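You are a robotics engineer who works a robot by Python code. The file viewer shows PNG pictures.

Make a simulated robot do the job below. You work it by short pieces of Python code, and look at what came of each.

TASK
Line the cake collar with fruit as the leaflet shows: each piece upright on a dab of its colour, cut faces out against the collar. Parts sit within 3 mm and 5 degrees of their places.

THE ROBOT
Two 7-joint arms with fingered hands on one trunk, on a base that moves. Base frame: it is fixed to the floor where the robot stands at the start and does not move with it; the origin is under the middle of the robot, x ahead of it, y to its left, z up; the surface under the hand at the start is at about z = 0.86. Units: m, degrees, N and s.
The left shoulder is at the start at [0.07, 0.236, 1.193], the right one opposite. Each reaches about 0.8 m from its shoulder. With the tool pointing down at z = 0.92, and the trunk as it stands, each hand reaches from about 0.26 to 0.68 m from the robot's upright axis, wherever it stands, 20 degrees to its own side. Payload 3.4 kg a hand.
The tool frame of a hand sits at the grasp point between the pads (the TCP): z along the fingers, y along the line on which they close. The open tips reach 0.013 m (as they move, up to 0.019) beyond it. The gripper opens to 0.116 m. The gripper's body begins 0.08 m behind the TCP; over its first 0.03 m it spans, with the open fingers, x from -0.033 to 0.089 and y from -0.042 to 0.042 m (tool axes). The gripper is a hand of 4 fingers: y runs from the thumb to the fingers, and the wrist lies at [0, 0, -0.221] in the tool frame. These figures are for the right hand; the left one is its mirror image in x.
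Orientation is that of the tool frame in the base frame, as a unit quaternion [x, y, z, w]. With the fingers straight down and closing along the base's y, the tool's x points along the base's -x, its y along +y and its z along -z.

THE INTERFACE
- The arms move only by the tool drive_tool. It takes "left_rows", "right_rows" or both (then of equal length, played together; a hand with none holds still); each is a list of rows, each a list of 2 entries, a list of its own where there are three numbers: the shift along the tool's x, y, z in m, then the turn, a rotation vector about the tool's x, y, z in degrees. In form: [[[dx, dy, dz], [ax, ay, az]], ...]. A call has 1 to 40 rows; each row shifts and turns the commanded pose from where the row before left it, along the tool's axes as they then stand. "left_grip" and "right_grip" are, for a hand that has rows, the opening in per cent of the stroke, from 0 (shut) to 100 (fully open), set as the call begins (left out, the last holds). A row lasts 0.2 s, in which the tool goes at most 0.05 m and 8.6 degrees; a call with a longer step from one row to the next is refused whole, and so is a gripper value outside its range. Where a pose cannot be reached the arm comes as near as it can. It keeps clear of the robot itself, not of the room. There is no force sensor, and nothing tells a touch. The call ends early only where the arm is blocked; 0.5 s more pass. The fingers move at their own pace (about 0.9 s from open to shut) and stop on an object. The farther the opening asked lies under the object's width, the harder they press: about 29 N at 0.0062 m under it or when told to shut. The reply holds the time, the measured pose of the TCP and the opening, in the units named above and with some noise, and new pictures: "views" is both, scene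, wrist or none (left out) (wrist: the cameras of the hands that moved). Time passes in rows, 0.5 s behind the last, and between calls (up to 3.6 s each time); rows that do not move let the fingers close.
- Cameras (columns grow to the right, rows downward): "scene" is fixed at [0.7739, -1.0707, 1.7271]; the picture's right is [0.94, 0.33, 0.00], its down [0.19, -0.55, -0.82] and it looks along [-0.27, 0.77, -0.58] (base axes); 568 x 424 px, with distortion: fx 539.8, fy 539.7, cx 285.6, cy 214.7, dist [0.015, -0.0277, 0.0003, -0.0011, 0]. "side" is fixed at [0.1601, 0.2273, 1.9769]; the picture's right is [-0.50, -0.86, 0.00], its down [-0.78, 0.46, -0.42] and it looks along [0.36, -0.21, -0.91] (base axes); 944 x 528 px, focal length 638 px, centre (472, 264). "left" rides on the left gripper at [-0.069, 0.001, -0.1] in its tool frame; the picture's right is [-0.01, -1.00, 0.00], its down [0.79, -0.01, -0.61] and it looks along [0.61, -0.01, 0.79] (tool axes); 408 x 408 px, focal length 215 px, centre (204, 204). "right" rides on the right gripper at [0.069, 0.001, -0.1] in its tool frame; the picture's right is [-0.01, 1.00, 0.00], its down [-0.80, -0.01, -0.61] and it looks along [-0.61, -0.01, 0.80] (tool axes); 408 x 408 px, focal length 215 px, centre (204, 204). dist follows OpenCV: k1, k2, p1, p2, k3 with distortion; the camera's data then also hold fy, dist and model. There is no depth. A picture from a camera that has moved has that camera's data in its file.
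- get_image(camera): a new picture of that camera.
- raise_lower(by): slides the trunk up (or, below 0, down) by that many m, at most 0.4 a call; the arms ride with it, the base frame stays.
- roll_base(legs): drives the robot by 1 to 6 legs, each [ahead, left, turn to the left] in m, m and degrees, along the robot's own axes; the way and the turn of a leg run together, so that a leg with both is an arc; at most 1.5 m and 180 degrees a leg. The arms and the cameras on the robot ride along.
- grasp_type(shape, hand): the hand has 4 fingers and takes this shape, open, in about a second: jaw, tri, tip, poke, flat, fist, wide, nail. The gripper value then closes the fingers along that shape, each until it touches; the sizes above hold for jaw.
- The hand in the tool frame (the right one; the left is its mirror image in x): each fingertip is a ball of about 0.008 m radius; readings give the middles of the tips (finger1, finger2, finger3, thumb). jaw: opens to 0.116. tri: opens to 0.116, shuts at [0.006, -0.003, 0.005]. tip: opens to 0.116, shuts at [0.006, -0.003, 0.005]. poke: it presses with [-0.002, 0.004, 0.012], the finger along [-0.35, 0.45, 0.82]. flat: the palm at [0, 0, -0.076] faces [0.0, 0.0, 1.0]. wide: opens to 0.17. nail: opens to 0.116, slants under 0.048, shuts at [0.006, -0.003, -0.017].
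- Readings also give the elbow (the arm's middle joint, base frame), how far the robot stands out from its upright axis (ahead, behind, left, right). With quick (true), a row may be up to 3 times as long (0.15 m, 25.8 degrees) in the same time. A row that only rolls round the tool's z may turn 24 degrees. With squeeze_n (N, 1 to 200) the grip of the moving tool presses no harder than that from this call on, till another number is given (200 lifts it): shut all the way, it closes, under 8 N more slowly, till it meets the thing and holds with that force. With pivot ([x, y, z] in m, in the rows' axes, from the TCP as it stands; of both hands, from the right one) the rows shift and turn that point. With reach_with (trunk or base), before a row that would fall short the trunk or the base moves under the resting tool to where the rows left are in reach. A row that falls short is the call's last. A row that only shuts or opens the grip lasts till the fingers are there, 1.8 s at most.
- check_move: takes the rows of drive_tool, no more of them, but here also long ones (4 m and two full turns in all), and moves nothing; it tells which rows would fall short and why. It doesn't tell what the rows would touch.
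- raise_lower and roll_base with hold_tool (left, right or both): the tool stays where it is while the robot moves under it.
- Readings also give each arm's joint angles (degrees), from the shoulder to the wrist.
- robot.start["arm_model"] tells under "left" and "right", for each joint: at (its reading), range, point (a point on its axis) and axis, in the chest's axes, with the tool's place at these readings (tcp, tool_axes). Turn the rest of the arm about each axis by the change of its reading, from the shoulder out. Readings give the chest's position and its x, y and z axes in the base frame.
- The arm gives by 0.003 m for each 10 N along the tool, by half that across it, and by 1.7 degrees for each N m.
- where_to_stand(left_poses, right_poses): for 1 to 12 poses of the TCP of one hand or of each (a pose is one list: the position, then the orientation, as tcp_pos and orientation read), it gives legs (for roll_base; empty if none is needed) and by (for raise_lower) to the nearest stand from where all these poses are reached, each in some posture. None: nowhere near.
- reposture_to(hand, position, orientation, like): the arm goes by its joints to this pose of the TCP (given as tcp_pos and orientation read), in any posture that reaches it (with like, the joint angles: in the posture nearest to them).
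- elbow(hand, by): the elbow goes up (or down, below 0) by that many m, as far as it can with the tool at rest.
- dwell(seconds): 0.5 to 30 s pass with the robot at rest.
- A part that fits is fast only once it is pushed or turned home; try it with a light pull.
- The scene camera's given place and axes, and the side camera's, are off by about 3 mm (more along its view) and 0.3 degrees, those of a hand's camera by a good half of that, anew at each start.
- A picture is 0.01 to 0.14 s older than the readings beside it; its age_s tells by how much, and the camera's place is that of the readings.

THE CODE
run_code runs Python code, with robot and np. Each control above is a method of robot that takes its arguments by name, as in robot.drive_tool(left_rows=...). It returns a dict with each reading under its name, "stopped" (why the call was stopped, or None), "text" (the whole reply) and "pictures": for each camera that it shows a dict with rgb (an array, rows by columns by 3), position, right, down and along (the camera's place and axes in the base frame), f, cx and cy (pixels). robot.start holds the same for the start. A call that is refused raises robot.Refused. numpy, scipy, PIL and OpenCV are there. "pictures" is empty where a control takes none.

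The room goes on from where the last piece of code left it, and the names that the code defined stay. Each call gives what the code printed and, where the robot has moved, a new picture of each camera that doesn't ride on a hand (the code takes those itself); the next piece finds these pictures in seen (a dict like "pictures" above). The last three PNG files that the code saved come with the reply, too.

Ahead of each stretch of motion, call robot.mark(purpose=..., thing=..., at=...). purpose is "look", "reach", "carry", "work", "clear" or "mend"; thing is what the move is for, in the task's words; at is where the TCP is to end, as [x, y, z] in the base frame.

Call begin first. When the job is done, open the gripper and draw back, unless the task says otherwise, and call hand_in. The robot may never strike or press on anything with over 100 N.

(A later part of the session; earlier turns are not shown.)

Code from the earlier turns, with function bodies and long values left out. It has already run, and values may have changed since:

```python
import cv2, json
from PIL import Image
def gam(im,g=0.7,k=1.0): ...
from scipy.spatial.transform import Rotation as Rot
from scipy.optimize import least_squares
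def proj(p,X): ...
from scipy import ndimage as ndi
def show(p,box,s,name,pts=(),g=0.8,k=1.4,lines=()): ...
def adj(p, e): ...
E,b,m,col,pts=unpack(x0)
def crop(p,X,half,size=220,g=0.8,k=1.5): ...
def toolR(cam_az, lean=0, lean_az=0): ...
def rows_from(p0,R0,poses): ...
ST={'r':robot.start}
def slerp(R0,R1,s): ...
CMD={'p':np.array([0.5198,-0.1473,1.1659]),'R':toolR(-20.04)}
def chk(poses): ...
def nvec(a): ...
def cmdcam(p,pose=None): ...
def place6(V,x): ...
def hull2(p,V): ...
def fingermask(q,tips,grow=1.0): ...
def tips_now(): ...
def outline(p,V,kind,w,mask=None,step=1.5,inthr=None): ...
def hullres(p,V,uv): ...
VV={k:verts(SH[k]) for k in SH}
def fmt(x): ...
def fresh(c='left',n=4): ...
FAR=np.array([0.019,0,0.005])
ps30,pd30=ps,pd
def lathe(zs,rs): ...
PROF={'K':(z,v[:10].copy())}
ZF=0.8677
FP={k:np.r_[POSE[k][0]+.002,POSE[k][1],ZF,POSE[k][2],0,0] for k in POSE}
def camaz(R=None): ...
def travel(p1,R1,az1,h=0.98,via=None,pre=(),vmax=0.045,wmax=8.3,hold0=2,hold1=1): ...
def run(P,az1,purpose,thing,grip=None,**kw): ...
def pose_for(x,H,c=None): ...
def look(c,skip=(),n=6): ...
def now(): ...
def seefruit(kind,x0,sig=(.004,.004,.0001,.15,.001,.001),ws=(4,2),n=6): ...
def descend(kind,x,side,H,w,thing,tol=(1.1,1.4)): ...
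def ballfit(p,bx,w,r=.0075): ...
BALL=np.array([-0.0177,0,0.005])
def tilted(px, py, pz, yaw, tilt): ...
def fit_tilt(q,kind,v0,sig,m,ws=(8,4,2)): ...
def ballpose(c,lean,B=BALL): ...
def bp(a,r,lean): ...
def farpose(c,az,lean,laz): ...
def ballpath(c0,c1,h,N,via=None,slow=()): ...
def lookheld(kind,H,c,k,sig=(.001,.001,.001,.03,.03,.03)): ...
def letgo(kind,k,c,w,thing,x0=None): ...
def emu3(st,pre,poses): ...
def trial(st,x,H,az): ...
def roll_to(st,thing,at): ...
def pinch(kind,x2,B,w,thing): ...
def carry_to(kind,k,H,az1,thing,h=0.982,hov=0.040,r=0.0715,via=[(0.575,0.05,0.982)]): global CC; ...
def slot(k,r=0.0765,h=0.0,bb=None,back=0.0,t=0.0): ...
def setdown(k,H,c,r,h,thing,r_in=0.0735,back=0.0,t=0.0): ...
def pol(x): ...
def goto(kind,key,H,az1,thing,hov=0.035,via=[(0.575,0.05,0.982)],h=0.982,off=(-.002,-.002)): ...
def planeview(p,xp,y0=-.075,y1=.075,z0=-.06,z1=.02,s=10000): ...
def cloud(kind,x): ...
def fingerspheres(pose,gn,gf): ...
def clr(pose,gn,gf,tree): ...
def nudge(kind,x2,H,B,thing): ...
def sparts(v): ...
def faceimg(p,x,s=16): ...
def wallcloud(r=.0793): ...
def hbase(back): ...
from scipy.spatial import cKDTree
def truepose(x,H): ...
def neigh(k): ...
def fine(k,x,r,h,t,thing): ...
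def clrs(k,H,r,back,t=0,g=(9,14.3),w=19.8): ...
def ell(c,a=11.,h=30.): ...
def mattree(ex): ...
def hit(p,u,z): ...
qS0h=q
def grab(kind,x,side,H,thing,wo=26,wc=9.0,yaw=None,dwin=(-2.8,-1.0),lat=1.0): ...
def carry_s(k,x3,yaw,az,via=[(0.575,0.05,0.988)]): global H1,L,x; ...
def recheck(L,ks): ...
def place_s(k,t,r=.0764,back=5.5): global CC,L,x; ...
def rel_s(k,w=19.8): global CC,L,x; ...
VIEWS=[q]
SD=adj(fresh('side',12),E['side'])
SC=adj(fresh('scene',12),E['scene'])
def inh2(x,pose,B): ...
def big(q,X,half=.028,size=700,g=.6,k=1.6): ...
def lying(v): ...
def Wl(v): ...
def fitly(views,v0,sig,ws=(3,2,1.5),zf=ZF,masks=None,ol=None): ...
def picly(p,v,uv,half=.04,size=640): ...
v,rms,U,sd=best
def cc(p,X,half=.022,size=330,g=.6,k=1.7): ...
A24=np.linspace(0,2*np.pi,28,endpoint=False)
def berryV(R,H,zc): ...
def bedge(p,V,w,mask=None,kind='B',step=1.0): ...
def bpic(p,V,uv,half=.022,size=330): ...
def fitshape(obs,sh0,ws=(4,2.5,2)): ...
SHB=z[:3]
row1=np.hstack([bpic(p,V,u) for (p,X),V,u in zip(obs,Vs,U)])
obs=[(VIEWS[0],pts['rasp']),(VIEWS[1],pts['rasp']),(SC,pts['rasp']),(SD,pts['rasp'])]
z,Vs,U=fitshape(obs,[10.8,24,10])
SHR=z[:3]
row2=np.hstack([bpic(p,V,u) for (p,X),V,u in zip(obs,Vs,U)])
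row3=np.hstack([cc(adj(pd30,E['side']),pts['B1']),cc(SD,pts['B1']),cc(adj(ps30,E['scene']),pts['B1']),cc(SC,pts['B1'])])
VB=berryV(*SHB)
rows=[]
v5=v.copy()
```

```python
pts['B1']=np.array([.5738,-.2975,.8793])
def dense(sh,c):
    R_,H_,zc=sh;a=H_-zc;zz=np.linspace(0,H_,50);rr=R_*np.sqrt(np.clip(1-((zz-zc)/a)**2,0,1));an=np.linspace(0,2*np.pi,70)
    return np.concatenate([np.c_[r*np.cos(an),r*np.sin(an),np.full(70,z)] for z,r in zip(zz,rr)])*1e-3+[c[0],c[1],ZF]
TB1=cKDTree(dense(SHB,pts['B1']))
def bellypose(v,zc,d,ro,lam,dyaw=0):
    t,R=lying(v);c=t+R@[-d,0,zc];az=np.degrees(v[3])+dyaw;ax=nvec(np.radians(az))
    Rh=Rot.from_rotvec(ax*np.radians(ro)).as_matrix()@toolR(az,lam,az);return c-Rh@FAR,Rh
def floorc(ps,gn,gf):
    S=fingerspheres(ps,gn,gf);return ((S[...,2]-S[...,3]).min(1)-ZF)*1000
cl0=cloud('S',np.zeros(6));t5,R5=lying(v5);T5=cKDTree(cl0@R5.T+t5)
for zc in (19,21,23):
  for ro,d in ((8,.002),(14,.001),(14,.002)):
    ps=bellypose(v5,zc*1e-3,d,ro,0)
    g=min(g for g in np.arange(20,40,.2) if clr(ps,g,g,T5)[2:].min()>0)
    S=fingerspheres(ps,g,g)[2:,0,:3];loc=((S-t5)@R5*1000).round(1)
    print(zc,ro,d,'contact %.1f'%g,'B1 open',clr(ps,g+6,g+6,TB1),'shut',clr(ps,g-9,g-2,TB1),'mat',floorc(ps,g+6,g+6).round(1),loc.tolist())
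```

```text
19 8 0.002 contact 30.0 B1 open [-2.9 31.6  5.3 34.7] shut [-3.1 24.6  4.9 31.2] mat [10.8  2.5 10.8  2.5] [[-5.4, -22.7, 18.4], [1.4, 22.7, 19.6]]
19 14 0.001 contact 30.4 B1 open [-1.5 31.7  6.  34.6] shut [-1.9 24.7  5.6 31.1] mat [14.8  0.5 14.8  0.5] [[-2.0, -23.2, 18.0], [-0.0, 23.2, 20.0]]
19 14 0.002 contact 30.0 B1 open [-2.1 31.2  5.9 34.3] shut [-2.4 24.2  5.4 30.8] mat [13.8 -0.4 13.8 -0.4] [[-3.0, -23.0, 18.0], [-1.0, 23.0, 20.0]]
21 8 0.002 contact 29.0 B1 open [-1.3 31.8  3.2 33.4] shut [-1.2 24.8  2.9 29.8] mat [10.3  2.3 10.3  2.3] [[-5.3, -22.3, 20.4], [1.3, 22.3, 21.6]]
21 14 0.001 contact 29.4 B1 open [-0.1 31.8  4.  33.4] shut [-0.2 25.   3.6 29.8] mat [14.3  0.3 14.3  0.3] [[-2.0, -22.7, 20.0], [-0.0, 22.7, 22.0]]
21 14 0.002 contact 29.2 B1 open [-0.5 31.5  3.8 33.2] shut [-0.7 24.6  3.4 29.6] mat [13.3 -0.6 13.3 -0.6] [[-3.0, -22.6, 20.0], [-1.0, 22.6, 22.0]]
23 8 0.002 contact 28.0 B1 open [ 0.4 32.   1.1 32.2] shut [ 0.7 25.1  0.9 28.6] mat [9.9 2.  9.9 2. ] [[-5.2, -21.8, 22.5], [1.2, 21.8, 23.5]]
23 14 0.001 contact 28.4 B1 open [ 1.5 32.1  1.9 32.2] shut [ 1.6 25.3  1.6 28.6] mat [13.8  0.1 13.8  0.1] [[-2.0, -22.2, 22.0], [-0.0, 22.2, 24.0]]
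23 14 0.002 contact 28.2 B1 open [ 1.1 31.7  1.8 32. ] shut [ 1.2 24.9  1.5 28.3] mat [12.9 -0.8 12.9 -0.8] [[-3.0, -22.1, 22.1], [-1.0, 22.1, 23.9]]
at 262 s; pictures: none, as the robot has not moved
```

```python
zz=np.linspace(0,40,400);rr=np.interp(zz,*PROF['S']);wt=rr**2;print('com z',(zz*wt).sum()/wt.sum(),'depth',(4*rr/3/np.pi*wt).sum()/wt.sum())
def bellyH(v,zc,d,dro,pit):
    # hand given in the fruit frame: dro = roll left out (deg), pit = wrist toward the tip from the face normal (deg)
    Rh=np.c_[[0,0,-1.],[0,-1.,0],[-1.,0,0]]     # tool axes in the fruit frame
    Rh=Rot.from_euler('z',-dro,degrees=True).as_matrix()@Rot.from_euler('y',-pit,degrees=True).as_matrix()@Rh
    p=np.array([-d,0,zc])-Rh@FAR
    return (-Rh.T@p,Rh.T)
def posely(v,H):
    t,R=lying(v);Rh=R@H[1].T;return t-Rh@H[0],Rh
for zc,d,dro,pit in ((23,1.5,4,-10),(23,1,4,-10),(23,1,4,-8),(23.5,1,4,-8),(23.5,1,6,-7),(24,1,6,-6)):
    HB=bellyH(v5,zc*1e-3,d*1e-3,dro,pit);ps=posely(v5,HB)
    g=min(g for g in np.arange(20,40,.2) if clr(ps,g,g,T5)[2:].min()>0)
    S=fingerspheres(ps,g,g)[2:,0,:3];loc=((S-t5)@R5*1000).round(1)
    print(zc,d,dro,pit,'camaz %.1f'%camaz(ps[1]),ps[1][:,2].round(2),'contact %.1f'%g,'B1',clr(ps,g+6,g+6,TB1),clr(ps,g-9,g-2,TB1),'mat',floorc(ps,g+6,g+6).round(1),floorc(ps,g-9,g-2).round(1),loc.tolist())
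for u in ((503,350),(692,230),(719,243),(560,385),(400,495)): print(u,hit(S if False else SD,u,0.866).round(3))
```

```text
com z 15.75024591950489 depth 6.052950210520805
23 1.5 4 -10 camaz 63.8 [-0.19  0.09 -0.98] contact 28.2 B1 [ 1.7 32.9  0.7 32.5] [ 2.1 26.1  0.6 28.8] mat [12.2  0.3 12.5  0.5] [10.6  1.8 11.6  1.4] [[-3.0, -22.0, 23.0], [0.0, 22.0, 23.0]]
23 1 4 -10 camaz 63.8 [-0.19  0.09 -0.98] contact 28.2 B1 [ 1.9 33.   0.8 32.6] [ 2.4 26.3  0.6 28.9] mat [12.7  0.7 12.9  1. ] [11.1  2.3 12.1  1.8] [[-2.5, -22.0, 23.0], [0.5, 22.0, 23.0]]
23 1 4 -8 camaz 63.8 [-0.21  0.05 -0.98] contact 28.2 B1 [ 1.6 32.8  0.8 32.6] [ 2.  26.   0.6 28.9] mat [11.4 -0.5 12.9  1. ] [ 9.9  1.  12.1  1.8] [[-2.5, -22.0, 23.0], [0.5, 22.0, 23.0]]
23.5 1 4 -8 camaz 63.8 [-0.21  0.05 -0.98] contact 27.8 B1 [ 2.  32.8  0.2 32.2] [ 2.5 26.1  0.2 28.5] mat [11.3 -0.6 12.8  1. ] [ 9.7  1.  12.   1.8] [[-2.5, -21.8, 23.5], [0.5, 21.8, 23.5]]
23.5 1 6 -7 camaz 64.2 [-0.18  0.02 -0.98] contact 27.8 B1 [ 1.5 32.7  0.1 32.3] [ 2.  25.9  0.1 28.6] mat [ 9.7 -0.2 11.8  1.9] [ 8.4  1.1 11.1  2.6] [[-3.3, -21.8, 23.5], [1.3, 21.8, 23.5]]
24 1 6 -6 camaz 64.2 [-0.19  0.01 -0.98] contact 27.6 B1 [ 1.8 32.7 -0.4 32. ] [ 2.3 26.  -0.4 28.3] mat [ 9.  -0.9 11.7  1.8] [ 7.7  0.4 11.   2.5] [[-3.3, -21.7, 24.0], [1.3, 21.7, 24.0]]
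(503, 350) [0.428 0.003 0.866]
(692, 230) [ 0.448 -0.448  0.866]
(719, 243) [ 0.399 -0.475  0.866]
(560, 385) [ 0.322 -0.05   0.866]
(400, 495) [0.302 0.279 0.866]
at 262 s; pictures: none, as the robot has not moved
```

```python
HB=bellyH(v5,.0227,.0012,4,-9);pg,Rg=posely(v5,HB)
def standx(px,py,az,back,dz=0):
    a=np.radians(az);t_=np.array([-np.sin(a),np.cos(a)]);return np.r_[px,py,ZF+hbase(back)+dz,a,-np.radians(back)*t_]
keep=dict(CMD)
for px,py,az in ((.465,-.035,185),(.47,-.035,165),(.48,-.035,150),(.50,-.035,135),(.50,-.41,195),(.56,-.04,160)):
    p1,R1=pose_for(standx(px,py,az,12),HB)
    mid=slerp(Rg,R1,.5)
    P=[(np.r_[.53,0,.99],slerp(CMD['R'],Rg,.5)),(pg+[0,0,.05],Rg),(pg,Rg),(pg+[0,0,.08],Rg),((pg+p1)/2+[0,0,.09],mid),(p1+[0,0,.07],R1),(p1,R1)]
    t=robot.check_move(left_rows=rows_from(CMD['p'],CMD['R'],P))
    print(px,py,az,R1[:,2].round(2),t['text'][:700],'\n')
```

```text
0.465 -0.035 185 [ 1.    0.02 -0.05] left hand would fall short: row 6, 7 (row 6: joint 4 at its end (1 is at the shoulder); short by 0.148 m and 53.0 degrees; another posture of the arm reaches the last pose; with reach_with the robot looks for a place from which the rows are in reach)
left fingertips at the last pose, as now bent (base frame): [[0.474, -0.021, 0.93], [0.472, -0.021, 0.892], [0.472, -0.046, 0.892], [0.474, -0.046, 0.929]] 

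0.47 -0.035 165 [ 0.94 -0.32 -0.05] left hand would fall short: row 5, 6, 7 (row 5: joint 4 at its end (1 is at the shoulder); short by 0.015 m and 6.0 degrees; another posture of the arm reaches the last pose; with reach_with the robot looks for a place from which the rows are in reach)
left fingertips at the last pose, as now bent (base frame): [[0.483, -0.025, 0.93], [0.481, -0.024, 0.892], [0.473, -0.047, 0.892], [0.475, -0.048, 0.929]] 

0.48 -0.035 150 [ 0.83 -0.56 -0.05] left hand would fall short: row 5, 6, 7 (row 5: joint 4 at its end (1 is at the shoulder); short by 0.024 m and 10.0 degrees; another posture of the arm reaches the last pose; with reach_with the robot looks for a place from which the rows are in reach)
left fingertips at the last pose, as now bent (base frame): [[0.495, -0.028, 0.93], [0.494, -0.027, 0.892], [0.48, -0.047, 0.892], [0.481, -0.049, 0.929]] 

0.5 -0.035 135 [ 0.66 -0.75 -0.05] left hand would fall short: row 5, 6, 7 (row 5: joint 4 at its end (1 is at the shoulder); short by 0.028 m and 13.0 degrees; another posture of the arm reaches the last pose; with reach_with the robot looks for a place from which the rows are in reach)
left fingertips at the last pose, as now bent (base frame): [[0.516, -0.032, 0.93], [0.515, -0.03, 0.892], [0.496, -0.046, 0.892], [0.497, -0.048, 0.929]] 

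0.5 -0.41 195 [ 0.98  0.19 -0.05] left hand would fall short: row 6, 7 (row 6: joint 2, 6 at its end (1 is at the shoulder); short by 0.004 m and 3.0 degrees; the last pose is in reach with the trunk moved by -0.05 m; with reach_with the robot looks for a place from which the rows are in reach)
left fingertips at the last pose, as now bent (base frame): [[0.506, -0.395, 0.928], [0.504, -0.395, 0.89], [0.509, -0.42, 0.89], [0.511, -0.42, 0.927]] 

0.56 -0.04 160 [ 0.91 -0.41 -0.05] left hand would fall short: row 6, 7 (row 6: joint 4 at its end (1 is at the shoulder); short by 0.133 m and 61.0 degrees; another posture of the arm reaches the last pose; with reach_with the robot looks for a place from which the rows are in reach)
left fingertips at the last pose, as now bent (base frame): [[0.574, -0.031, 0.93], [0.572, -0.03, 0.892], [0.562, -0.052, 0.892], [0.563, -0.054, 0.929]]
at 262 s; pictures: scene, side
```

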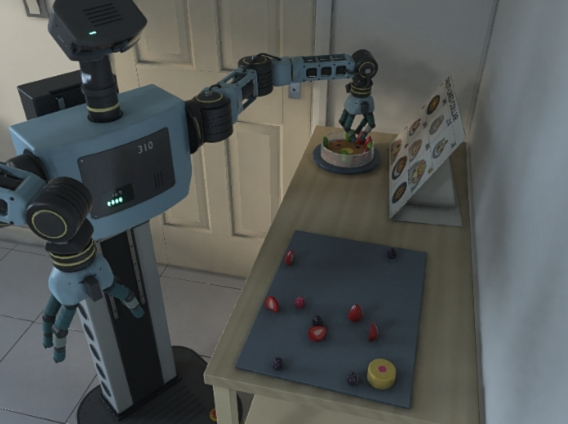

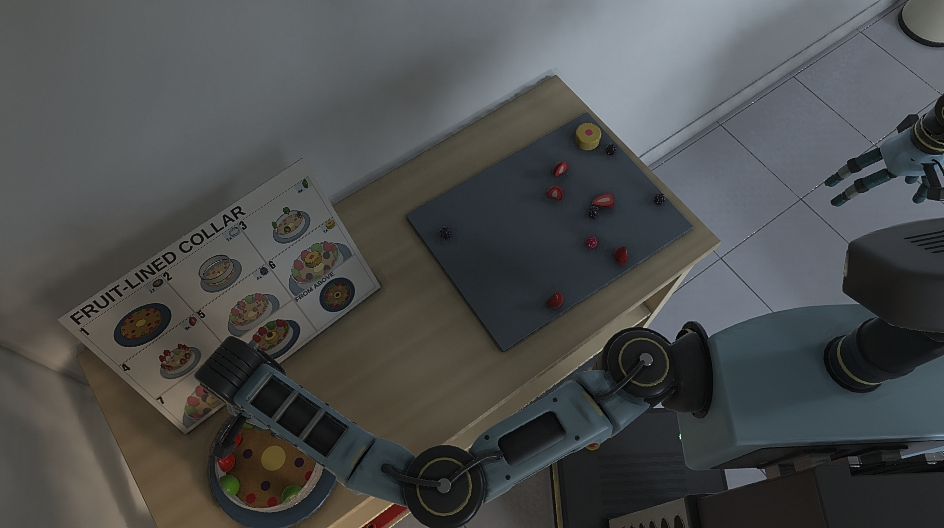

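```python
AM=robot.start['arm_model']['left'];print(AM)
def trial(px,py,az,back=12):
    p1,R1=pose_for(standx(px,py,az,back),HB);mid=slerp(Rg,R1,.5)
    P=[(np.r_[.53,0,.99],slerp(CMD['R'],Rg,.5)),(pg+[0,0,.05],Rg),(pg,Rg),(pg+[0,0,.08],Rg),((pg+p1)/2+[0,0,.09],mid),(p1+[0,0,.07],R1),(p1,R1)]
    return chk(P)
for c in ((.49,-.39,185),(.49,-.39,175),(.49,-.39,165),(.49,-.38,155),(.48,-.20,185),(.50,-.19,200),(.64,-.11,150),(.66,-.10,165),(.70,-.13,150),(.66,-.14,120),(.60,-.10,100),(.72,-.13,165)):
    print(c,trial(*c)[:230])
```

```text
{'at': [102.46, 41.44, -69.41, 103.41, -72.86, 115.18, -22.46], 'range': [[-66.0, 170.0], [-23.0, 147.0], [-147.0, 147.0], [2.0, 144.0], [-164.0, 164.0], [-115.0, 115.0], [-172.0, 172.0]], 'point': [[0.0672, 0.1694, 0.0002], [0.0672, 0.2363, 0.0002], [0.1272, 0.2906, 0.0136], [0.2824, 0.3972, 0.0586], [0.3397, 0.3298, 0.1078], [0.4107, 0.1573, 0.196], [0.4109, 0.1572, 0.1411]], 'axis': [[0.0, -1.0, 0.0002], [-0.218, 0.0002, 0.9759], [-0.7316, -0.6619, -0.1633], [0.4312, -0.2637, -0.8628], [-0.3439, 0.8361, -0.4274], [0.9242, 0.382, 0.0036], [-0.0042, 0.0006, 1.0]], 'slides': [False, False, False, False, False, False, False], 'tcp': [0.4116, 0.1571, -0.0254], 'tool_axes': [[-1.0, 0.0001, -0.0042], [0.0001, 1.0, -0.0006], [0.0042, -0.0006, -1.0]]}
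(0.49, -0.39, 185) left hand would fall short: row 7 (row 7: the arm would meet the robot's body; short by 0.059 m and 0.0 degrees; another posture of the arm reaches the last pose; with reach_with the robot looks for a place from which the rows are
(0.49, -0.39, 175) every row is in reach
(0.49, -0.39, 165) left hand would fall short: row 7 (row 7: joint 3, 6 at its end (1 is at the shoulder); short by 0.024 m and 1.0 degrees; another posture of the arm reaches the last pose; with reach_with the robot looks for a place from which the
(0.49, -0.38, 155) left hand would fall short: row 7 (row 7: joint 3, 5, 6 at its end (1 is at the shoulder); short by 0.07 m and 0.0 degrees; another posture of the arm reaches the last pose; with reach_with the robot looks for a place from which t
(0.48, -0.2, 185) left hand would fall short: row 6, 7 (row 6: joint 3, 4, 6 at its end (1 is at the shoulder); short by 0.014 m and 10.0 degrees; another posture of the arm reaches the last pose; with reach_with the robot looks for a place from wh
(0.5, -0.19, 200) left hand would fall short: row 6, 7 (row 6: joint 3, 6 at its end (1 is at the shoulder); short by 0.009 m and 6.0 degrees; another posture of the arm reaches the last pose; with reach_with the robot looks for a place from which 
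(0.64, -0.11, 150) left hand would fall short: row 6, 7 (row 6: joint 3, 4, 5 at its end (1 is at the shoulder); short by 0.071 m and 46.0 degrees; another posture of the arm reaches the last pose; with reach_with the robot looks for a place from wh
(0.66, -0.1, 165) left hand would fall short: row 6, 7 (row 6: joint 3, 5 at its end (1 is at the shoulder); short by 0.067 m and 37.0 degrees; another posture of the arm reaches the last pose; with reach_with the robot looks for a place from which
(0.7, -0.13, 150) left hand would fall short: row 6, 7 (row 6: joint 3, 5 at its end (1 is at the shoulder); short by 0.068 m and 43.0 degrees; another posture of the arm reaches the last pose; with reach_with the robot looks for a place from which
(0.66, -0.14, 120) every row is in reach
(0.6, -0.1, 100) every row is in reach
(0.72, -0.13, 165) left hand would fall short: row 6, 7 (row 6: joint 3, 5 at its end (1 is at the shoulder); short by 0.061 m and 34.0 degrees; another posture of the arm reaches the last pose; with reach_with the robot looks for a place from which
at 262 s; pictures: scene, side
```

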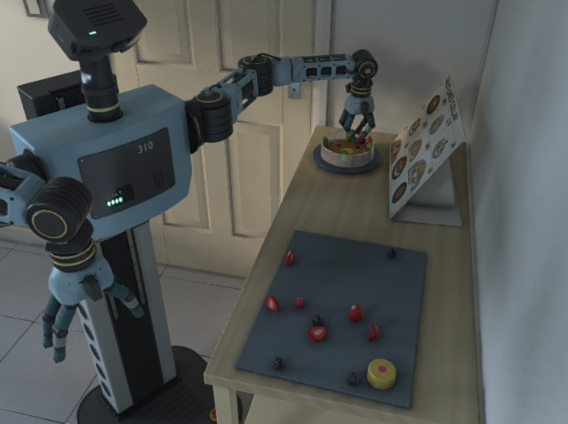

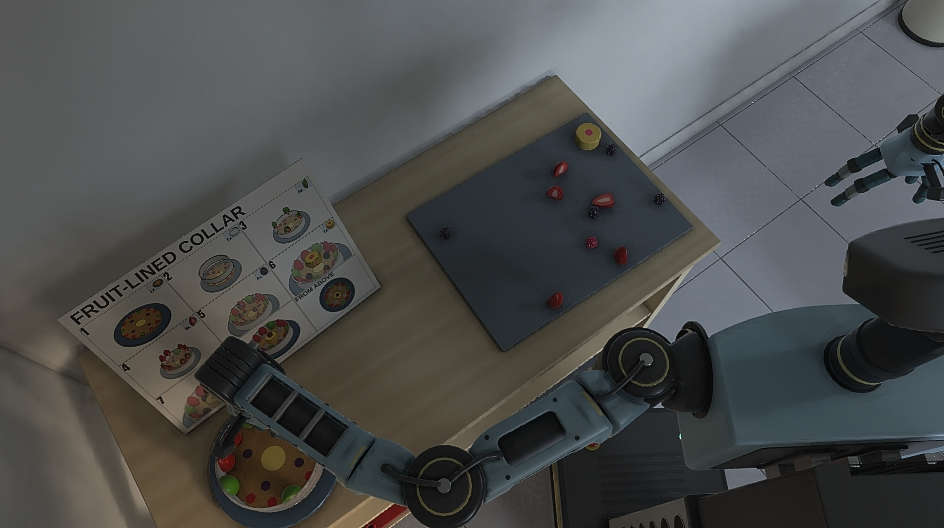

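```python
rr_=ST['r'];print([k for k in rr_ if 'chest' in k or 'elbow' in k]);
chest=rr_['chest'] if 'chest' in rr_ else None;print({k:rr_[k] for k in rr_ if 'chest' in k or 'elbow' in k})
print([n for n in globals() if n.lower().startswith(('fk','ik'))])
```

```text
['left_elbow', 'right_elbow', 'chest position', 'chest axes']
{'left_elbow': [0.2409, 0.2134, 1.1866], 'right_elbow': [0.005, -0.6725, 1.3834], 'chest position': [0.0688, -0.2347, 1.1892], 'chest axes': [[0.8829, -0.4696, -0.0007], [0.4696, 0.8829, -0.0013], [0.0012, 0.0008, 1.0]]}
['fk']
at 262 s; pictures: none, as the robot has not moved
```

```python
CP=np.array(rr_['chest position']);CA=np.array(rr_['chest axes']).T
def FK(qd):
    R=np.eye(3);t=np.zeros(3);Pn=[];Ax=[]
    for i in range(7):
        p=np.array(AM['point'][i]);a=np.array(AM['axis'][i]);a/=np.linalg.norm(a);Pn.append(CP+CA@(R@p+t));Ax.append(CA@R@a)
        Ri=Rot.from_rotvec(a*np.radians(qd[i]-AM['at'][i])).as_matrix();t=t+R@(p-Ri@p);R=R@Ri
    return CP+CA@(R@AM['tcp']+t),CA@R@np.array(AM['tool_axes']).T,np.array(Pn),np.array(Ax)
q0=np.array([91.4,124.2,-89.4,69.3,-95.4,91.8,9.4]);print(FK(q0)[0].round(4),ST['p'])
LO,HI=np.array(AM['range']).T
def track(qs,poses):
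    q=np.array(qs,float);out=[]
    for p,R in poses:
        f=lambda z:np.r_[(FK(z)[0]-p)*1000,np.degrees(Rot.from_matrix(FK(z)[1]@R.T).as_rotvec())*3,(z-q)*.03]
        s=least_squares(f,q.clip(LO+3,HI-3),bounds=(LO+2,HI-2));q=s.x;out.append((q,np.linalg.norm(s.fun[:6])))
    return out
def interp(P,n=6):
    o=[]
    for (a,Ra),(c,Rc) in zip(P[:-1],P[1:]): o+=[(a+(c-a)*s,slerp(Ra,Rc,s)) for s in np.linspace(0,1,n+1)[1:]]
    return o
qg=track([84.5,35.7,-94.2,94,-96.1,87.2,63],[(pg,Rg)])[0][0];print(qg.round(0))
for px,py,az in ((.66,-.14,120),(.60,-.10,100),(.62,-.12,115),(.58,-.14,115),(.49,-.39,175)):
    p1,R1=pose_for(standx(px,py,az,12),HB);mid=slerp(Rg,R1,.5)
    o=track(qg,interp([(pg,Rg),(pg+[0,0,.08],Rg),((pg+p1)/2+[0,0,.09],mid),(p1+[0,0,.07],R1),(p1,R1)],4))
    q,e=o[-1];_,_,Pn,Ax=FK(q);print(px,py,az,q.round(0),'e %.1f'%max(e for _,e in o),'elbow',Pn[3].round(3),'wrist',Pn[5].round(3),'J6 axis',Ax[5].round(2),'fore',Ax[4].round(2))
```

```text
[0.4873 0.3929 0.9711] [0.4905 0.3905 0.9714]
[ 81.  35. -91.  77. -87.  90.  43.]
0.66 -0.14 120 [  92.   83. -145.   94. -123.  -53.  -73.] e 2.1 elbow [0.411 0.156 1.167] wrist [0.564 0.057 0.923] J6 axis [0.87 0.41 0.28] fore [-0.45  0.4   0.8 ]
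0.6 -0.1 100 [  61.   87. -113.   85. -153.  -70.  -54.] e 0.0 elbow [0.393 0.169 1.16 ] wrist [0.578 0.118 0.923] J6 axis [0.82 0.06 0.57] fore [-0.57  0.25  0.79]
0.62 -0.12 115 [  92.   90. -145.   96. -136.  -55.  -67.] e 4.2 elbow [0.382 0.176 1.166] wrist [0.542 0.085 0.923] J6 axis [0.87 0.31 0.38] fore [-0.48  0.38  0.79]
0.58 -0.14 115 [  91.   95. -145.  106. -136.  -51.  -73.] e 22.4 elbow [0.363 0.187 1.165] wrist [0.502 0.065 0.923] J6 axis [0.9  0.33 0.27] fore [-0.41  0.48  0.78]
0.49 -0.39 175 [  96.  -19. -145.  106. -138.  113.   72.] e 9.3 elbow [ 0.415 -0.269  1.191] wrist [ 0.275 -0.359  0.936] J6 axis [-0.11 -0.94  0.32] fore [0.52 0.22 0.83]
at 262 s; pictures: none, as the robot has not moved
```

```python
_,Rt,Pn,Ax=FK(q0);Wp=Pn[5]+(ST['p']-FK(q0)[0])
def circ(c,a,r):
    u=np.cross(a,[.3,.2,.9]);u/=np.linalg.norm(u);w=np.cross(a,u);return c+r*(np.cos(A24)[:,None]*u+np.sin(A24)[:,None]*w)
ims=[]
for p in (SD,SC):
    im,tf=crop(p,Wp-[0,0,.06],.16,700,.6,1.6)
    for s_ in (-.04,0,.04): cv2.polylines(im,[np.int32(tf(proj(p,circ(Wp+Ax[5]*s_,Ax[5],.04))))],True,(255,255,0),1,cv2.LINE_AA)
    for s_ in (.06,.10,.14): cv2.polylines(im,[np.int32(tf(proj(p,circ(Wp+Rt[:,2]*s_,Rt[:,2],.04))))],True,(0,255,255),1,cv2.LINE_AA)
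    ims.append(im)
Image.fromarray(np.hstack(ims)).save('a.png')
```

```text
at 262 s; pictures: a.png
```

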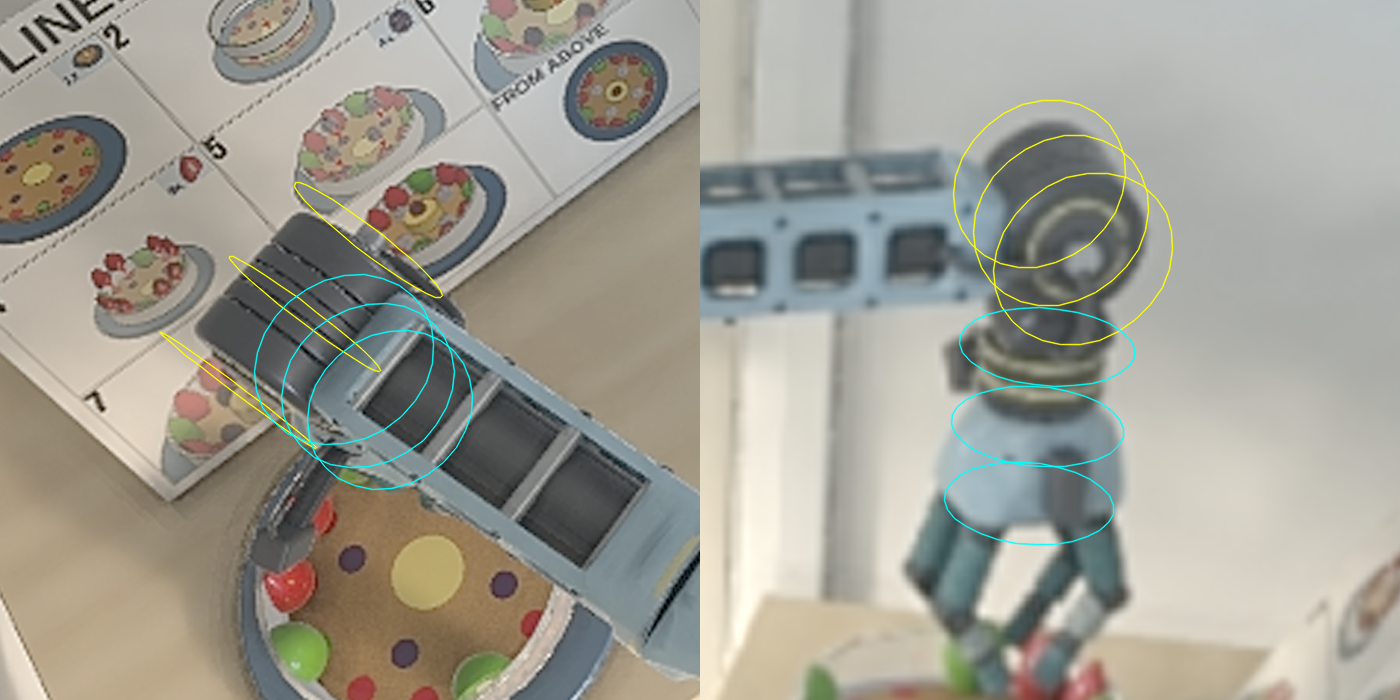

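```python
HB=bellyH(v5,.0227,.0012,4,-9);pg,Rg=posely(v5,HB)
az=camaz(Rg);P=travel(pg+[0,0,.028],Rg,az,h=.988,via=None)
run(P,az,'mend','strawberry',grip=34.5)
q=cmdcam(fresh('left',8));m=fingermask(q,tips_now(),1)
v,rms,U,sd=fitly([q],v5,[.003,.003,.002,.06,.04,.05],ws=(6,3,2),masks=[m]);print((v[:3]*1000).round(1),np.degrees(v[3:]).round(1),'rms %.2f'%rms,len(U[0]),(sd[:3]*1000).round(2),np.degrees(sd[3:]).round(1))
def fitberry(p,V,X,mask=None,ws=(5,3,2),z=None,sig=.004):
    x=np.r_[X[:2],ZF if z is None else z];x0=x.copy()
    for w in ws:
        u=bedge(p,V+x,w,mask)
        if len(u)<6: return x,9,u
        s=least_squares(lambda y:np.r_[hullres(p,V+np.r_[x0[:2]+y*1e-3,x0[2]],u)/.5,y*1e-3/sig],(x-x0)[:2]*1000,loss='cauchy');x=np.r_[x0[:2]+s.x*1e-3,x0[2]]
    return x,np.median(abs(hullres(p,V+x,u))),u
xb,rb,ub=fitberry(q,VB,pts['B1'],m);print('B1',(xb*1000).round(1),rb,len(ub))
Image.fromarray(np.hstack([picly(q,v,U[0],size=612),show(q,(0,0,408,408),1.5,None,lines=[hull2(q,VB+xb)[0]])])).save('a.png')
```

```text
t 267.1 stop None p [ 0.5963 -0.3068  0.9131] camaz 63.99 z [-0.1953  0.0728 -0.978 ] w 0.0337 q [85.0, 37.0, -93.6, 80.1, -83.5, 90.3, 44.7] base [0.065, -0.2343, -28.1] chest [0.0701, -0.237, 1.1934]
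   err mm [ 0.3  0.4 -2.3] deg [ 0.15 -0.17 -0.1 ]
[ 586.5 -328.   886.5] [ 66.  -14.9  16. ] rms 0.24 206 [0.19 0.21 0.45] [0.3 0.9 0.9]
B1 [ 575.3 -296.4  867.7] 0.46610581250655514 77
at 267 s; pictures: scene, side, a.png
```

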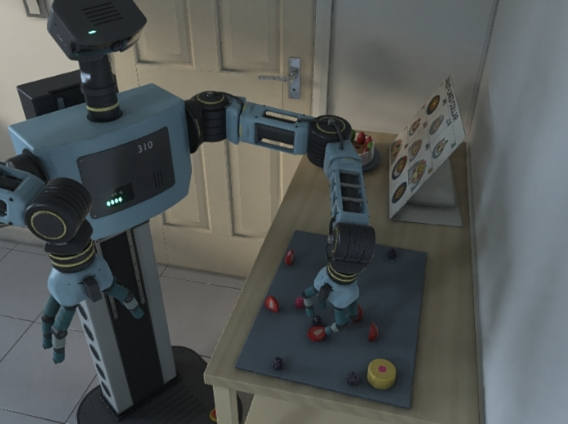

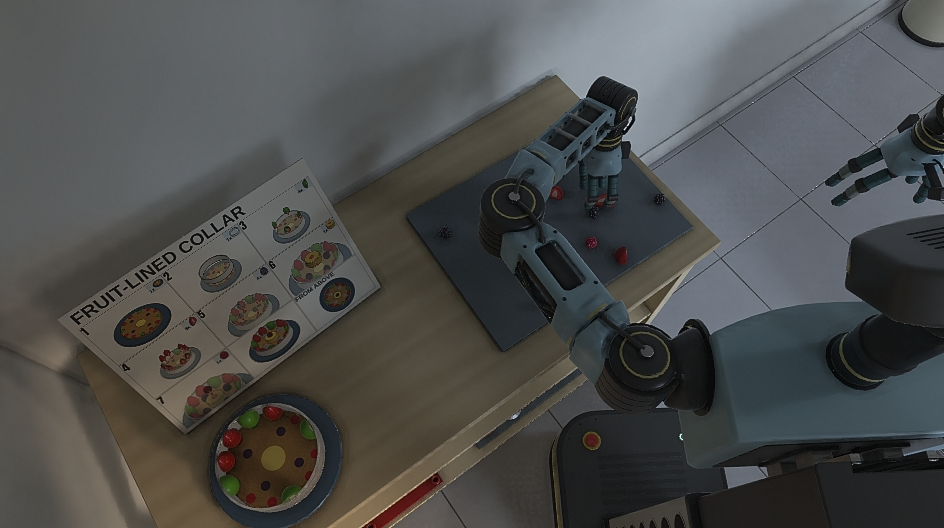

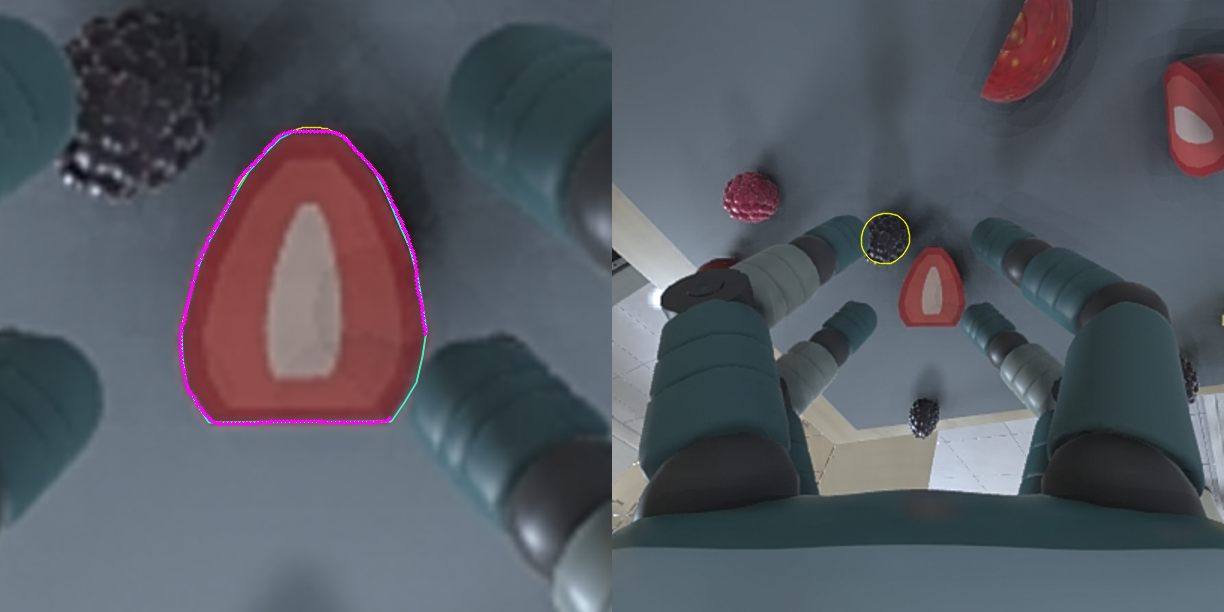

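```python
qL=q;zf=.8683-(ST['p'][2]-CMD['p'][2]);print(zf)
for zf_ in (.8690,zf):
  for pit,sp in ((-12.9,.001),(-12.9,.05)):
    v0=v.copy();v0[4]=np.radians(pit)
    vv,rms,U,sd=fitly([q],v0,[.003,.003,.003,.06,sp,.05],ws=(3,2),masks=[m],zf=zf_);print(zf_,(vv[:3]*1000).round(1),np.degrees(vv[3:]).round(1),'rms %.2f'%rms)
v0=v.copy();v0[4]=np.radians(-12.9);vv,rms,U,sd=fitly([q],v0,[.003,.003,.003,.06,.01,.05],ws=(3,2),masks=[m],zf=.8698)
t,R=lying(vv)
yy,zz=np.meshgrid(np.arange(-20,20,.05),np.arange(43,-2,-.05));X=np.stack([0*yy,yy,zz],-1).reshape(-1,3)*1e-3@R.T+t
u=proj(q,X);im=np.stack([ndi.map_coordinates(q['f32'][...,j],[u[:,1]-.5,u[:,0]-.5],order=3) for j in range(3)],-1).reshape(*yy.shape,3)
im=gam(im.clip(0,255),.7,1.6).copy()
for sgn in (1,-1):
    for z_,r_ in zip(*PROF['S']): cv2.circle(im,(int((sgn*r_+20)*20),int((43-z_)*20)),3,(255,255,0),-1)
for z_ in range(0,42,5): cv2.putText(im,str(z_),(2,int((43-z_)*20)+5),0,.6,(255,255,0),1)
Image.fromarray(im).save('a.png')
```

```text
0.8706180884328579
0.869 [ 586.9 -327.6  887.4] [ 65.8 -12.9  15.9] rms 0.24
0.869 [ 586.5 -328.   886.4] [ 65.9 -15.   16.1] rms 0.25
0.8706180884328579 [ 586.9 -327.6  887.4] [ 65.8 -12.9  15.9] rms 0.24
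0.8706180884328579 [ 586.5 -328.   886.5] [ 66.  -14.8  16.1] rms 0.24
at 267 s; pictures: a.png
```

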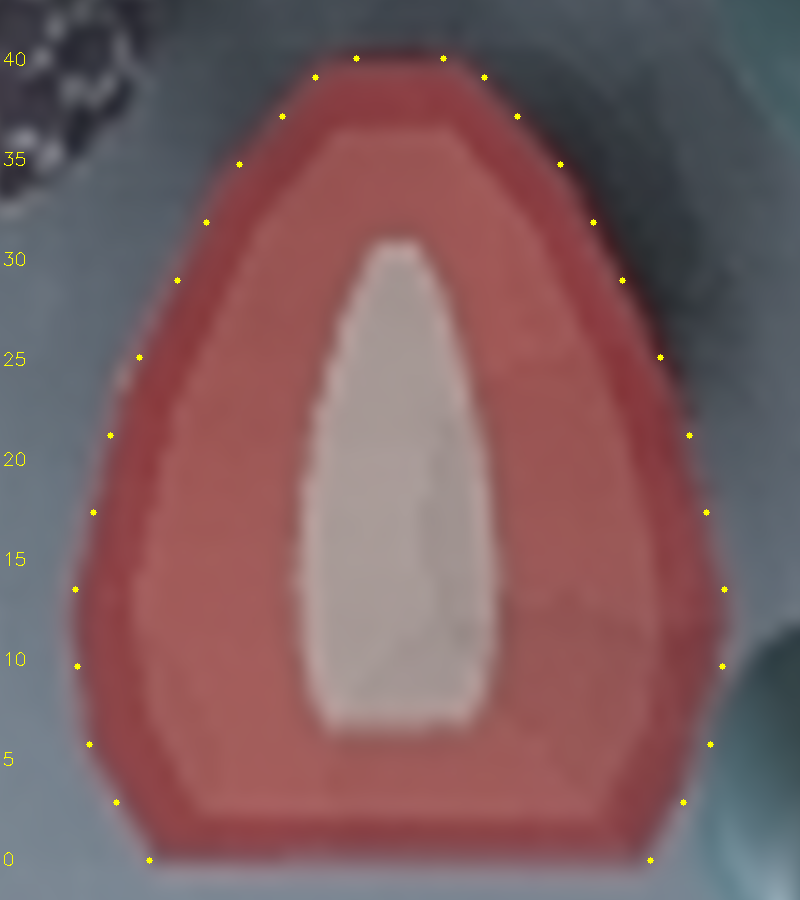

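```python
PROF_old=PROF['S'];VV_old=VV['S']
PROF['S']=(np.array([0,5,12,23,33.8,40.]),np.array([12.4,15.3,16.35,13.9,8.7,3.3]));VV['S']=lathe(*PROF['S'])
print(Wl(v5)[:,2].min(),Wl(vv)[:,2].min())
def fitmulti(views,kind,x0,sig,ws=(3,2,1.5),masks=None):
    x0=np.array(x0,float);x=x0.copy();sig=np.array(sig,float);masks=masks or [None]*len(views)
    for w in ws:
        U=[outline(p,place6(VV[kind],x),kind,w,m,step=.7) for p,m in zip(views,masks)]
        s=least_squares(lambda z:np.r_[np.concatenate([hullres(p,place6(VV[kind],x0+z*sig),u)/.5 for p,u in zip(views,U) if len(u)]),z],(x-x0)/sig,loss='soft_l1');x=x0+s.x*sig
    return x,np.sqrt(np.mean(s.fun[:-6]**2))*.5,U
for k in ('S3','S4','S6','S7'):
    x,rms,U=fitmulti([SD,SC],'S',FP[k],[.004,.004,.004,.1,.001,.001]);print(k,fmt(x),round(rms,2),[len(u) for u in U])
for k in ('S3','S4'):
    x,rms,U=fitmulti([qL],'S',FP[k],[.004,.004,.004,.1,.001,.001],ws=(6,3,2));print('hand',k,fmt(x),round(rms,2),[len(u) for u in U])
v0=vv.copy()
for views,masks,v0 in (([SD,SC],None,v5),([qL],[m],vv)):
    v0=v0.copy();v0[4]=np.radians(-12.9)
    w_,rms,U,sd=fitly(views,v0,[.003,.003,.003,.06,.01,.05],ws=(3,2),masks=masks,zf=.8698);print((w_[:3]*1000).round(1),np.degrees(w_[3:]).round(1),'rms %.2f'%rms,Wl(w_)[:,2].min())
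```

```text
0.8699352566980547 0.8720342189627325
S3 [ 684.3 -294.5  870.4] yaw 186.5 tilt [-0.  0.] 0.43 [57, 58]
S4 [ 644.  -250.8  870.5] yaw 131.5 tilt [ 0. -0.] 0.25 [59, 63]
S6 [ 459.3 -126.5  871.1] yaw 359.6 tilt [-0. -0.] 0.27 [69, 26]
S7 [ 467.1 -289.5  869.9] yaw 255.1 tilt [-0. -0.] 0.23 [72, 61]
hand S3 [ 685.3 -292.8  873.1] yaw 182.1 tilt [0. 0.] 0.3 [160]
hand S4 [ 645.  -251.   871.5] yaw 130.1 tilt [0. 0.] 0.73 [203]
[ 584.8 -329.   885.2] [ 65.4 -11.7  16.3] rms 0.28 0.8701858390195014
[ 586.9 -327.5  887.6] [ 65.8 -13.2  15.6] rms 0.30 0.8726806374104741
at 267 s; pictures: none, as the robot has not moved
```

```python
def fitly2(p,v0,zf,mask,sig=(.003,.003,.003,.06,.01,.04,.02),ws=(3,2)):
    v0=np.r_[v0[:6],1.012];v0[4]=np.radians(-12.9);v=v0.copy();sig=np.array(sig)
    def W(v): t,R=lying(v);return ((VV['S']-[0,0,.017])*v[6]+[0,0,.017])@R.T+t
    for w in ws:
        u=outline(p,W(v),'S',w,mask,step=.7)
        rob=lambda r:np.sign(r)*np.sqrt(np.log1p(r*r))
        s=least_squares(lambda z:np.r_[rob(hullres(p,W(v0+z*sig),u)/.5)*.5,(W(v0+z*sig)[:,2].min()-zf)/.0001,z],(v-v0)/sig);v=v0+s.x*sig
    print('lying',(v[:3]*1000).round(1),np.degrees(v[3:6]).round(1),'scale %.3f'%v[6],'med %.2f'%np.median(abs(hullres(p,W(v),u))),len(u));return v,u
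def zmat(): return .8683-(ST['p'][2]-CMD['p'][2])
def report(v,xb,zf,ps,g=(34.5,34.5)):
    t5,R5=lying(v);T5=cKDTree(cloud('S',np.zeros(6))@R5.T+t5);TB=cKDTree(dense(SHB,xb)+[0,0,zf-ZF])
    S_=fingerspheres(ps,28.5,28.5)[2:,0,:3];loc=((S_-t5)@R5*1000).round(1)
    print('fruit',clr(ps,*g,T5),'B1',clr(ps,*g,TB),clr(ps,19,26,TB),'mat',(floorc(ps,*g)-(zf-ZF)*1000).round(1),loc.tolist())
zf=zmat();v,u=fitly2(qL,vv,zf,m);xb,rb,ub=fitberry(qL,VB,pts['B1'],m,z=zf);print((xb*1000).round(1),rb)
for zc,d,dro,pit in ((22.7,1.2,4,-9),(22.7,1.2,4,-11),(23.5,1.0,4,-11),(24,1.0,5,-11),(23.5,.8,5,-10)):
    HB=bellyH(v,zc*1e-3,d*1e-3,dro,pit);ps=posely(v,HB);print(zc,d,dro,pit,end=' ');report(v,xb,zf,ps)
```

```text
lying [ 586.1 -328.6  885.8] [ 65.7 -12.9  15.7] scale 1.018 med 0.14 208
[ 576.9 -295.6  870.6] 0.6414506726651297
22.7 1.2 4 -9 fruit [21.7 21.6  3.4  3.3] B1 [-1.3 31.7  2.2 33.1] [-1.  24.4  2.1 29.2] mat [ 7.3 -4.1 10.  -1.4] [[-2.8, -22.2, 22.7], [0.4, 22.2, 22.7]]
22.7 1.2 4 -11 fruit [21.7 21.7  3.4  3.3] B1 [-1.1 31.8  2.2 33.1] [-0.8 24.6  2.1 29.2] mat [ 8.6 -2.8 10.  -1.4] [[-2.8, -22.2, 22.7], [0.4, 22.2, 22.7]]
23.5 1.0 4 -11 fruit [22.3 22.3  3.6  3.5] B1 [-0.3 32.1  1.4 32.8] [ 0.  24.9  1.2 28.9] mat [ 8.6 -2.8 10.  -1.4] [[-2.6, -22.2, 23.5], [0.6, 22.2, 23.5]]
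24 1.0 5 -11 fruit [22.6 22.6  3.7  3.6] B1 [ 0.  32.2  0.9 32.6] [ 0.3 25.1  0.8 28.7] mat [ 8.  -2.4  9.4 -1.1] [[-2.9, -22.2, 24.0], [0.9, 22.2, 24.0]]
23.5 0.8 5 -10 fruit [22.3 22.3  3.6  3.5] B1 [-0.5 32.   1.4 32.8] [-0.2 24.9  1.3 28.9] mat [ 7.7 -2.8  9.7 -0.8] [[-2.7, -22.2, 23.5], [1.1, 22.2, 23.5]]
at 267 s; pictures: none, as the robot has not moved
```

```python
xb2,rb2,ub2=fitberry(qL,VB,xb,None,z=zf,ws=(3,2));print((xb2*1000).round(1),rb2)
Image.fromarray(np.hstack([bpic(qL,VB+xb,ub,size=600),bpic(qL,VB+xb2,ub2,size=600)])).save('a.png')
for zc in (23.5,24.5):
  for d,dro in ((1.0,8),(1.0,10),(.3,8),(.3,6),(0,5)):
    HB=bellyH(v,zc*1e-3,d*1e-3,dro,-13);ps=posely(v,HB);print(zc,d,dro,end=' ');report(v,xb,zf,ps,(33,33))
```

```text
[ 578.1 -295.8  870.6] 0.9259302122544213
23.5 1.0 8 fruit [21.9 21.9  2.9  2.8] B1 [-0.8 31.3  1.5 32.1] [-0.3 24.8  1.3 28.9] mat [7.8 0.5 7.9 0.5] [[-4.1, -22.0, 23.5], [2.1, 22.0, 23.5]]
23.5 1.0 10 fruit [21.9 21.9  2.9  2.9] B1 [-1.  31.1  1.5 32.1] [-0.6 24.6  1.4 28.9] mat [6.9 1.5 6.9 1.5] [[-4.9, -21.9, 23.5], [2.9, 21.9, 23.5]]
23.5 0.3 8 fruit [22.  22.2  2.8  3. ] B1 [-0.5 31.5  1.4 32.2] [-0.  25.   1.3 29. ] mat [8.5 1.2 8.5 1.2] [[-3.4, -22.0, 23.5], [2.8, 22.0, 23.5]]
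23.5 0.3 6 fruit [22.  22.1  2.8  2.9] B1 [-0.2 31.6  1.3 32.2] [ 0.3 25.2  1.2 29. ] mat [9.4 0.2 9.5 0.3] [[-2.6, -22.1, 23.5], [2.0, 22.1, 23.5]]
23.5 0 5 fruit [22.  22.2  2.8  2.9] B1 [ 0.1 31.7  1.3 32.2] [ 0.6 25.3  1.2 29. ] mat [10.2  0.  10.3  0.1] [[-1.9, -22.2, 23.5], [1.9, 22.2, 23.5]]
24.5 1.0 8 fruit [22.5 22.6  3.1  3. ] B1 [ 0.2 31.6  0.5 31.7] [ 0.6 25.2  0.3 28.5] mat [7.6 0.3 7.7 0.3] [[-4.1, -22.0, 24.5], [2.1, 22.0, 24.5]]
24.5 1.0 10 fruit [22.6 22.6  3.2  3.1] B1 [-0.1 31.5  0.6 31.7] [ 0.3 25.   0.4 28.5] mat [6.7 1.2 6.7 1.2] [[-4.9, -21.9, 24.5], [2.9, 21.9, 24.5]]
24.5 0.3 8 fruit [22.6 22.8  3.   3.2] B1 [ 0.4 31.8  0.4 31.8] [ 0.8 25.4  0.3 28.6] mat [8.3 0.9 8.3 1. ] [[-3.4, -22.0, 24.5], [2.8, 22.0, 24.5]]
24.5 0.3 6 fruit [22.7 22.8  3.   3.1] B1 [ 0.7 31.9  0.3 31.8] [ 1.2 25.5  0.2 28.6] mat [ 9.2 -0.   9.3  0.1] [[-2.6, -22.1, 24.5], [2.0, 22.1, 24.5]]
24.5 0 5 fruit [22.7 22.9  3.   3.1] B1 [ 0.9 32.1  0.3 31.8] [ 1.4 25.7  0.2 28.6] mat [ 9.9 -0.2 10.1 -0.1] [[-1.9, -22.2, 24.5], [1.9, 22.2, 24.5]]
at 267 s; pictures: a.png
```

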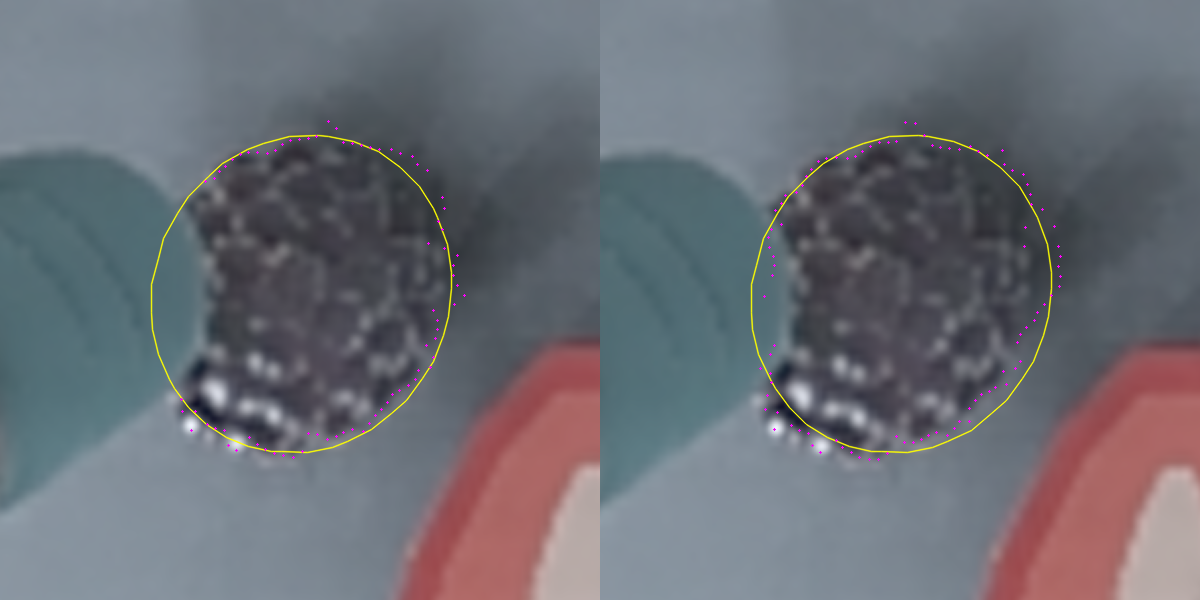

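```python
def bellyH2(zc,d,dro,pit,B):
    Rh=np.c_[[0,0,-1.],[0,-1.,0],[-1.,0,0]]
    Rh=Rot.from_euler('z',-dro,degrees=True).as_matrix()@Rot.from_euler('y',-pit,degrees=True).as_matrix()@Rh
    p=np.array([-d,0,zc])-Rh@B;return (-Rh.T@p,Rh.T)
HA=bellyH2(.015,.0008,7,-13,BALL);p1,R1=posely(v,HA);report(v,xb,zf,(p1,R1),(39,39))
p0,R0=now();D=p1-p0;print(D*1000)
P=[(p0+np.r_[D[:2]*a,dz],slerp(R0,R1,min(1,a*1.2))) for a,dz in ((.3,-.001),(.7,-.004),(.95,-.011),(1,D[2]+.008),(1,D[2]+.002),(1,D[2]+.0003))]
run(P,camaz(R1),'mend','strawberry',grip=39)
q=cmdcam(fresh('left',8));m=fingermask(q,tips_now(),1);zf=zmat();print(zf)
v2,u=fitly2(q,v+np.r_[0,0,zf-.8706,0,0,0,0],zf,m,ws=(4,2))
def where(v,B,g):
    t5,R5=lying(v);S_=fingerspheres(now(),g,g)[(0 if B is BALL else 2):,0,:3][:2];print('balls in fruit',((S_-t5)@R5*1000).round(1).tolist(),'mat',(floorc(now(),g,g)-(zf-ZF)*1000).round(1))
where(v2,BALL,32)
Image.fromarray(np.hstack([picly(q,v2,u,size=612),show(q,(0,0,408,408),1.5,None)])).save('a.png')
```

```text
fruit [ 3.9  3.9 18.9 18.8] B1 [10.2 38.6 46.4 63. ] [10.1 30.2 46.2 59.2] mat [10.9  1.7 11.   1.8] [[-11.7, -21.1, -20.8], [-6.3, 23.1, -20.8]]
[-18.1073 -39.4206 -24.9774]
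t 268.7 stop None p [ 0.5799 -0.3465  0.8887] camaz 63.75 z [-0.1311  0.0711 -0.9888] w 0.0377 q [83.2, 30.9, -94.9, 79.7, -87.8, 86.2, 50.6] base [0.065, -0.2343, -28.1] chest [0.07, -0.2373, 1.1934]
   err mm [ 2.   0.1 -2. ] deg [ 0.41 -0.13 -0.02]
0.8703407286851
lying [ 584.9 -328.7  885.4] [ 65.5 -12.8  15.2] scale 1.011 med 0.16 340
balls in fruit [[-2.4, -23.0, 15.4], [3.0, 24.7, 15.5]] mat [11.   2.8 11.   2.9]
at 269 s; pictures: scene, side, a.png
```

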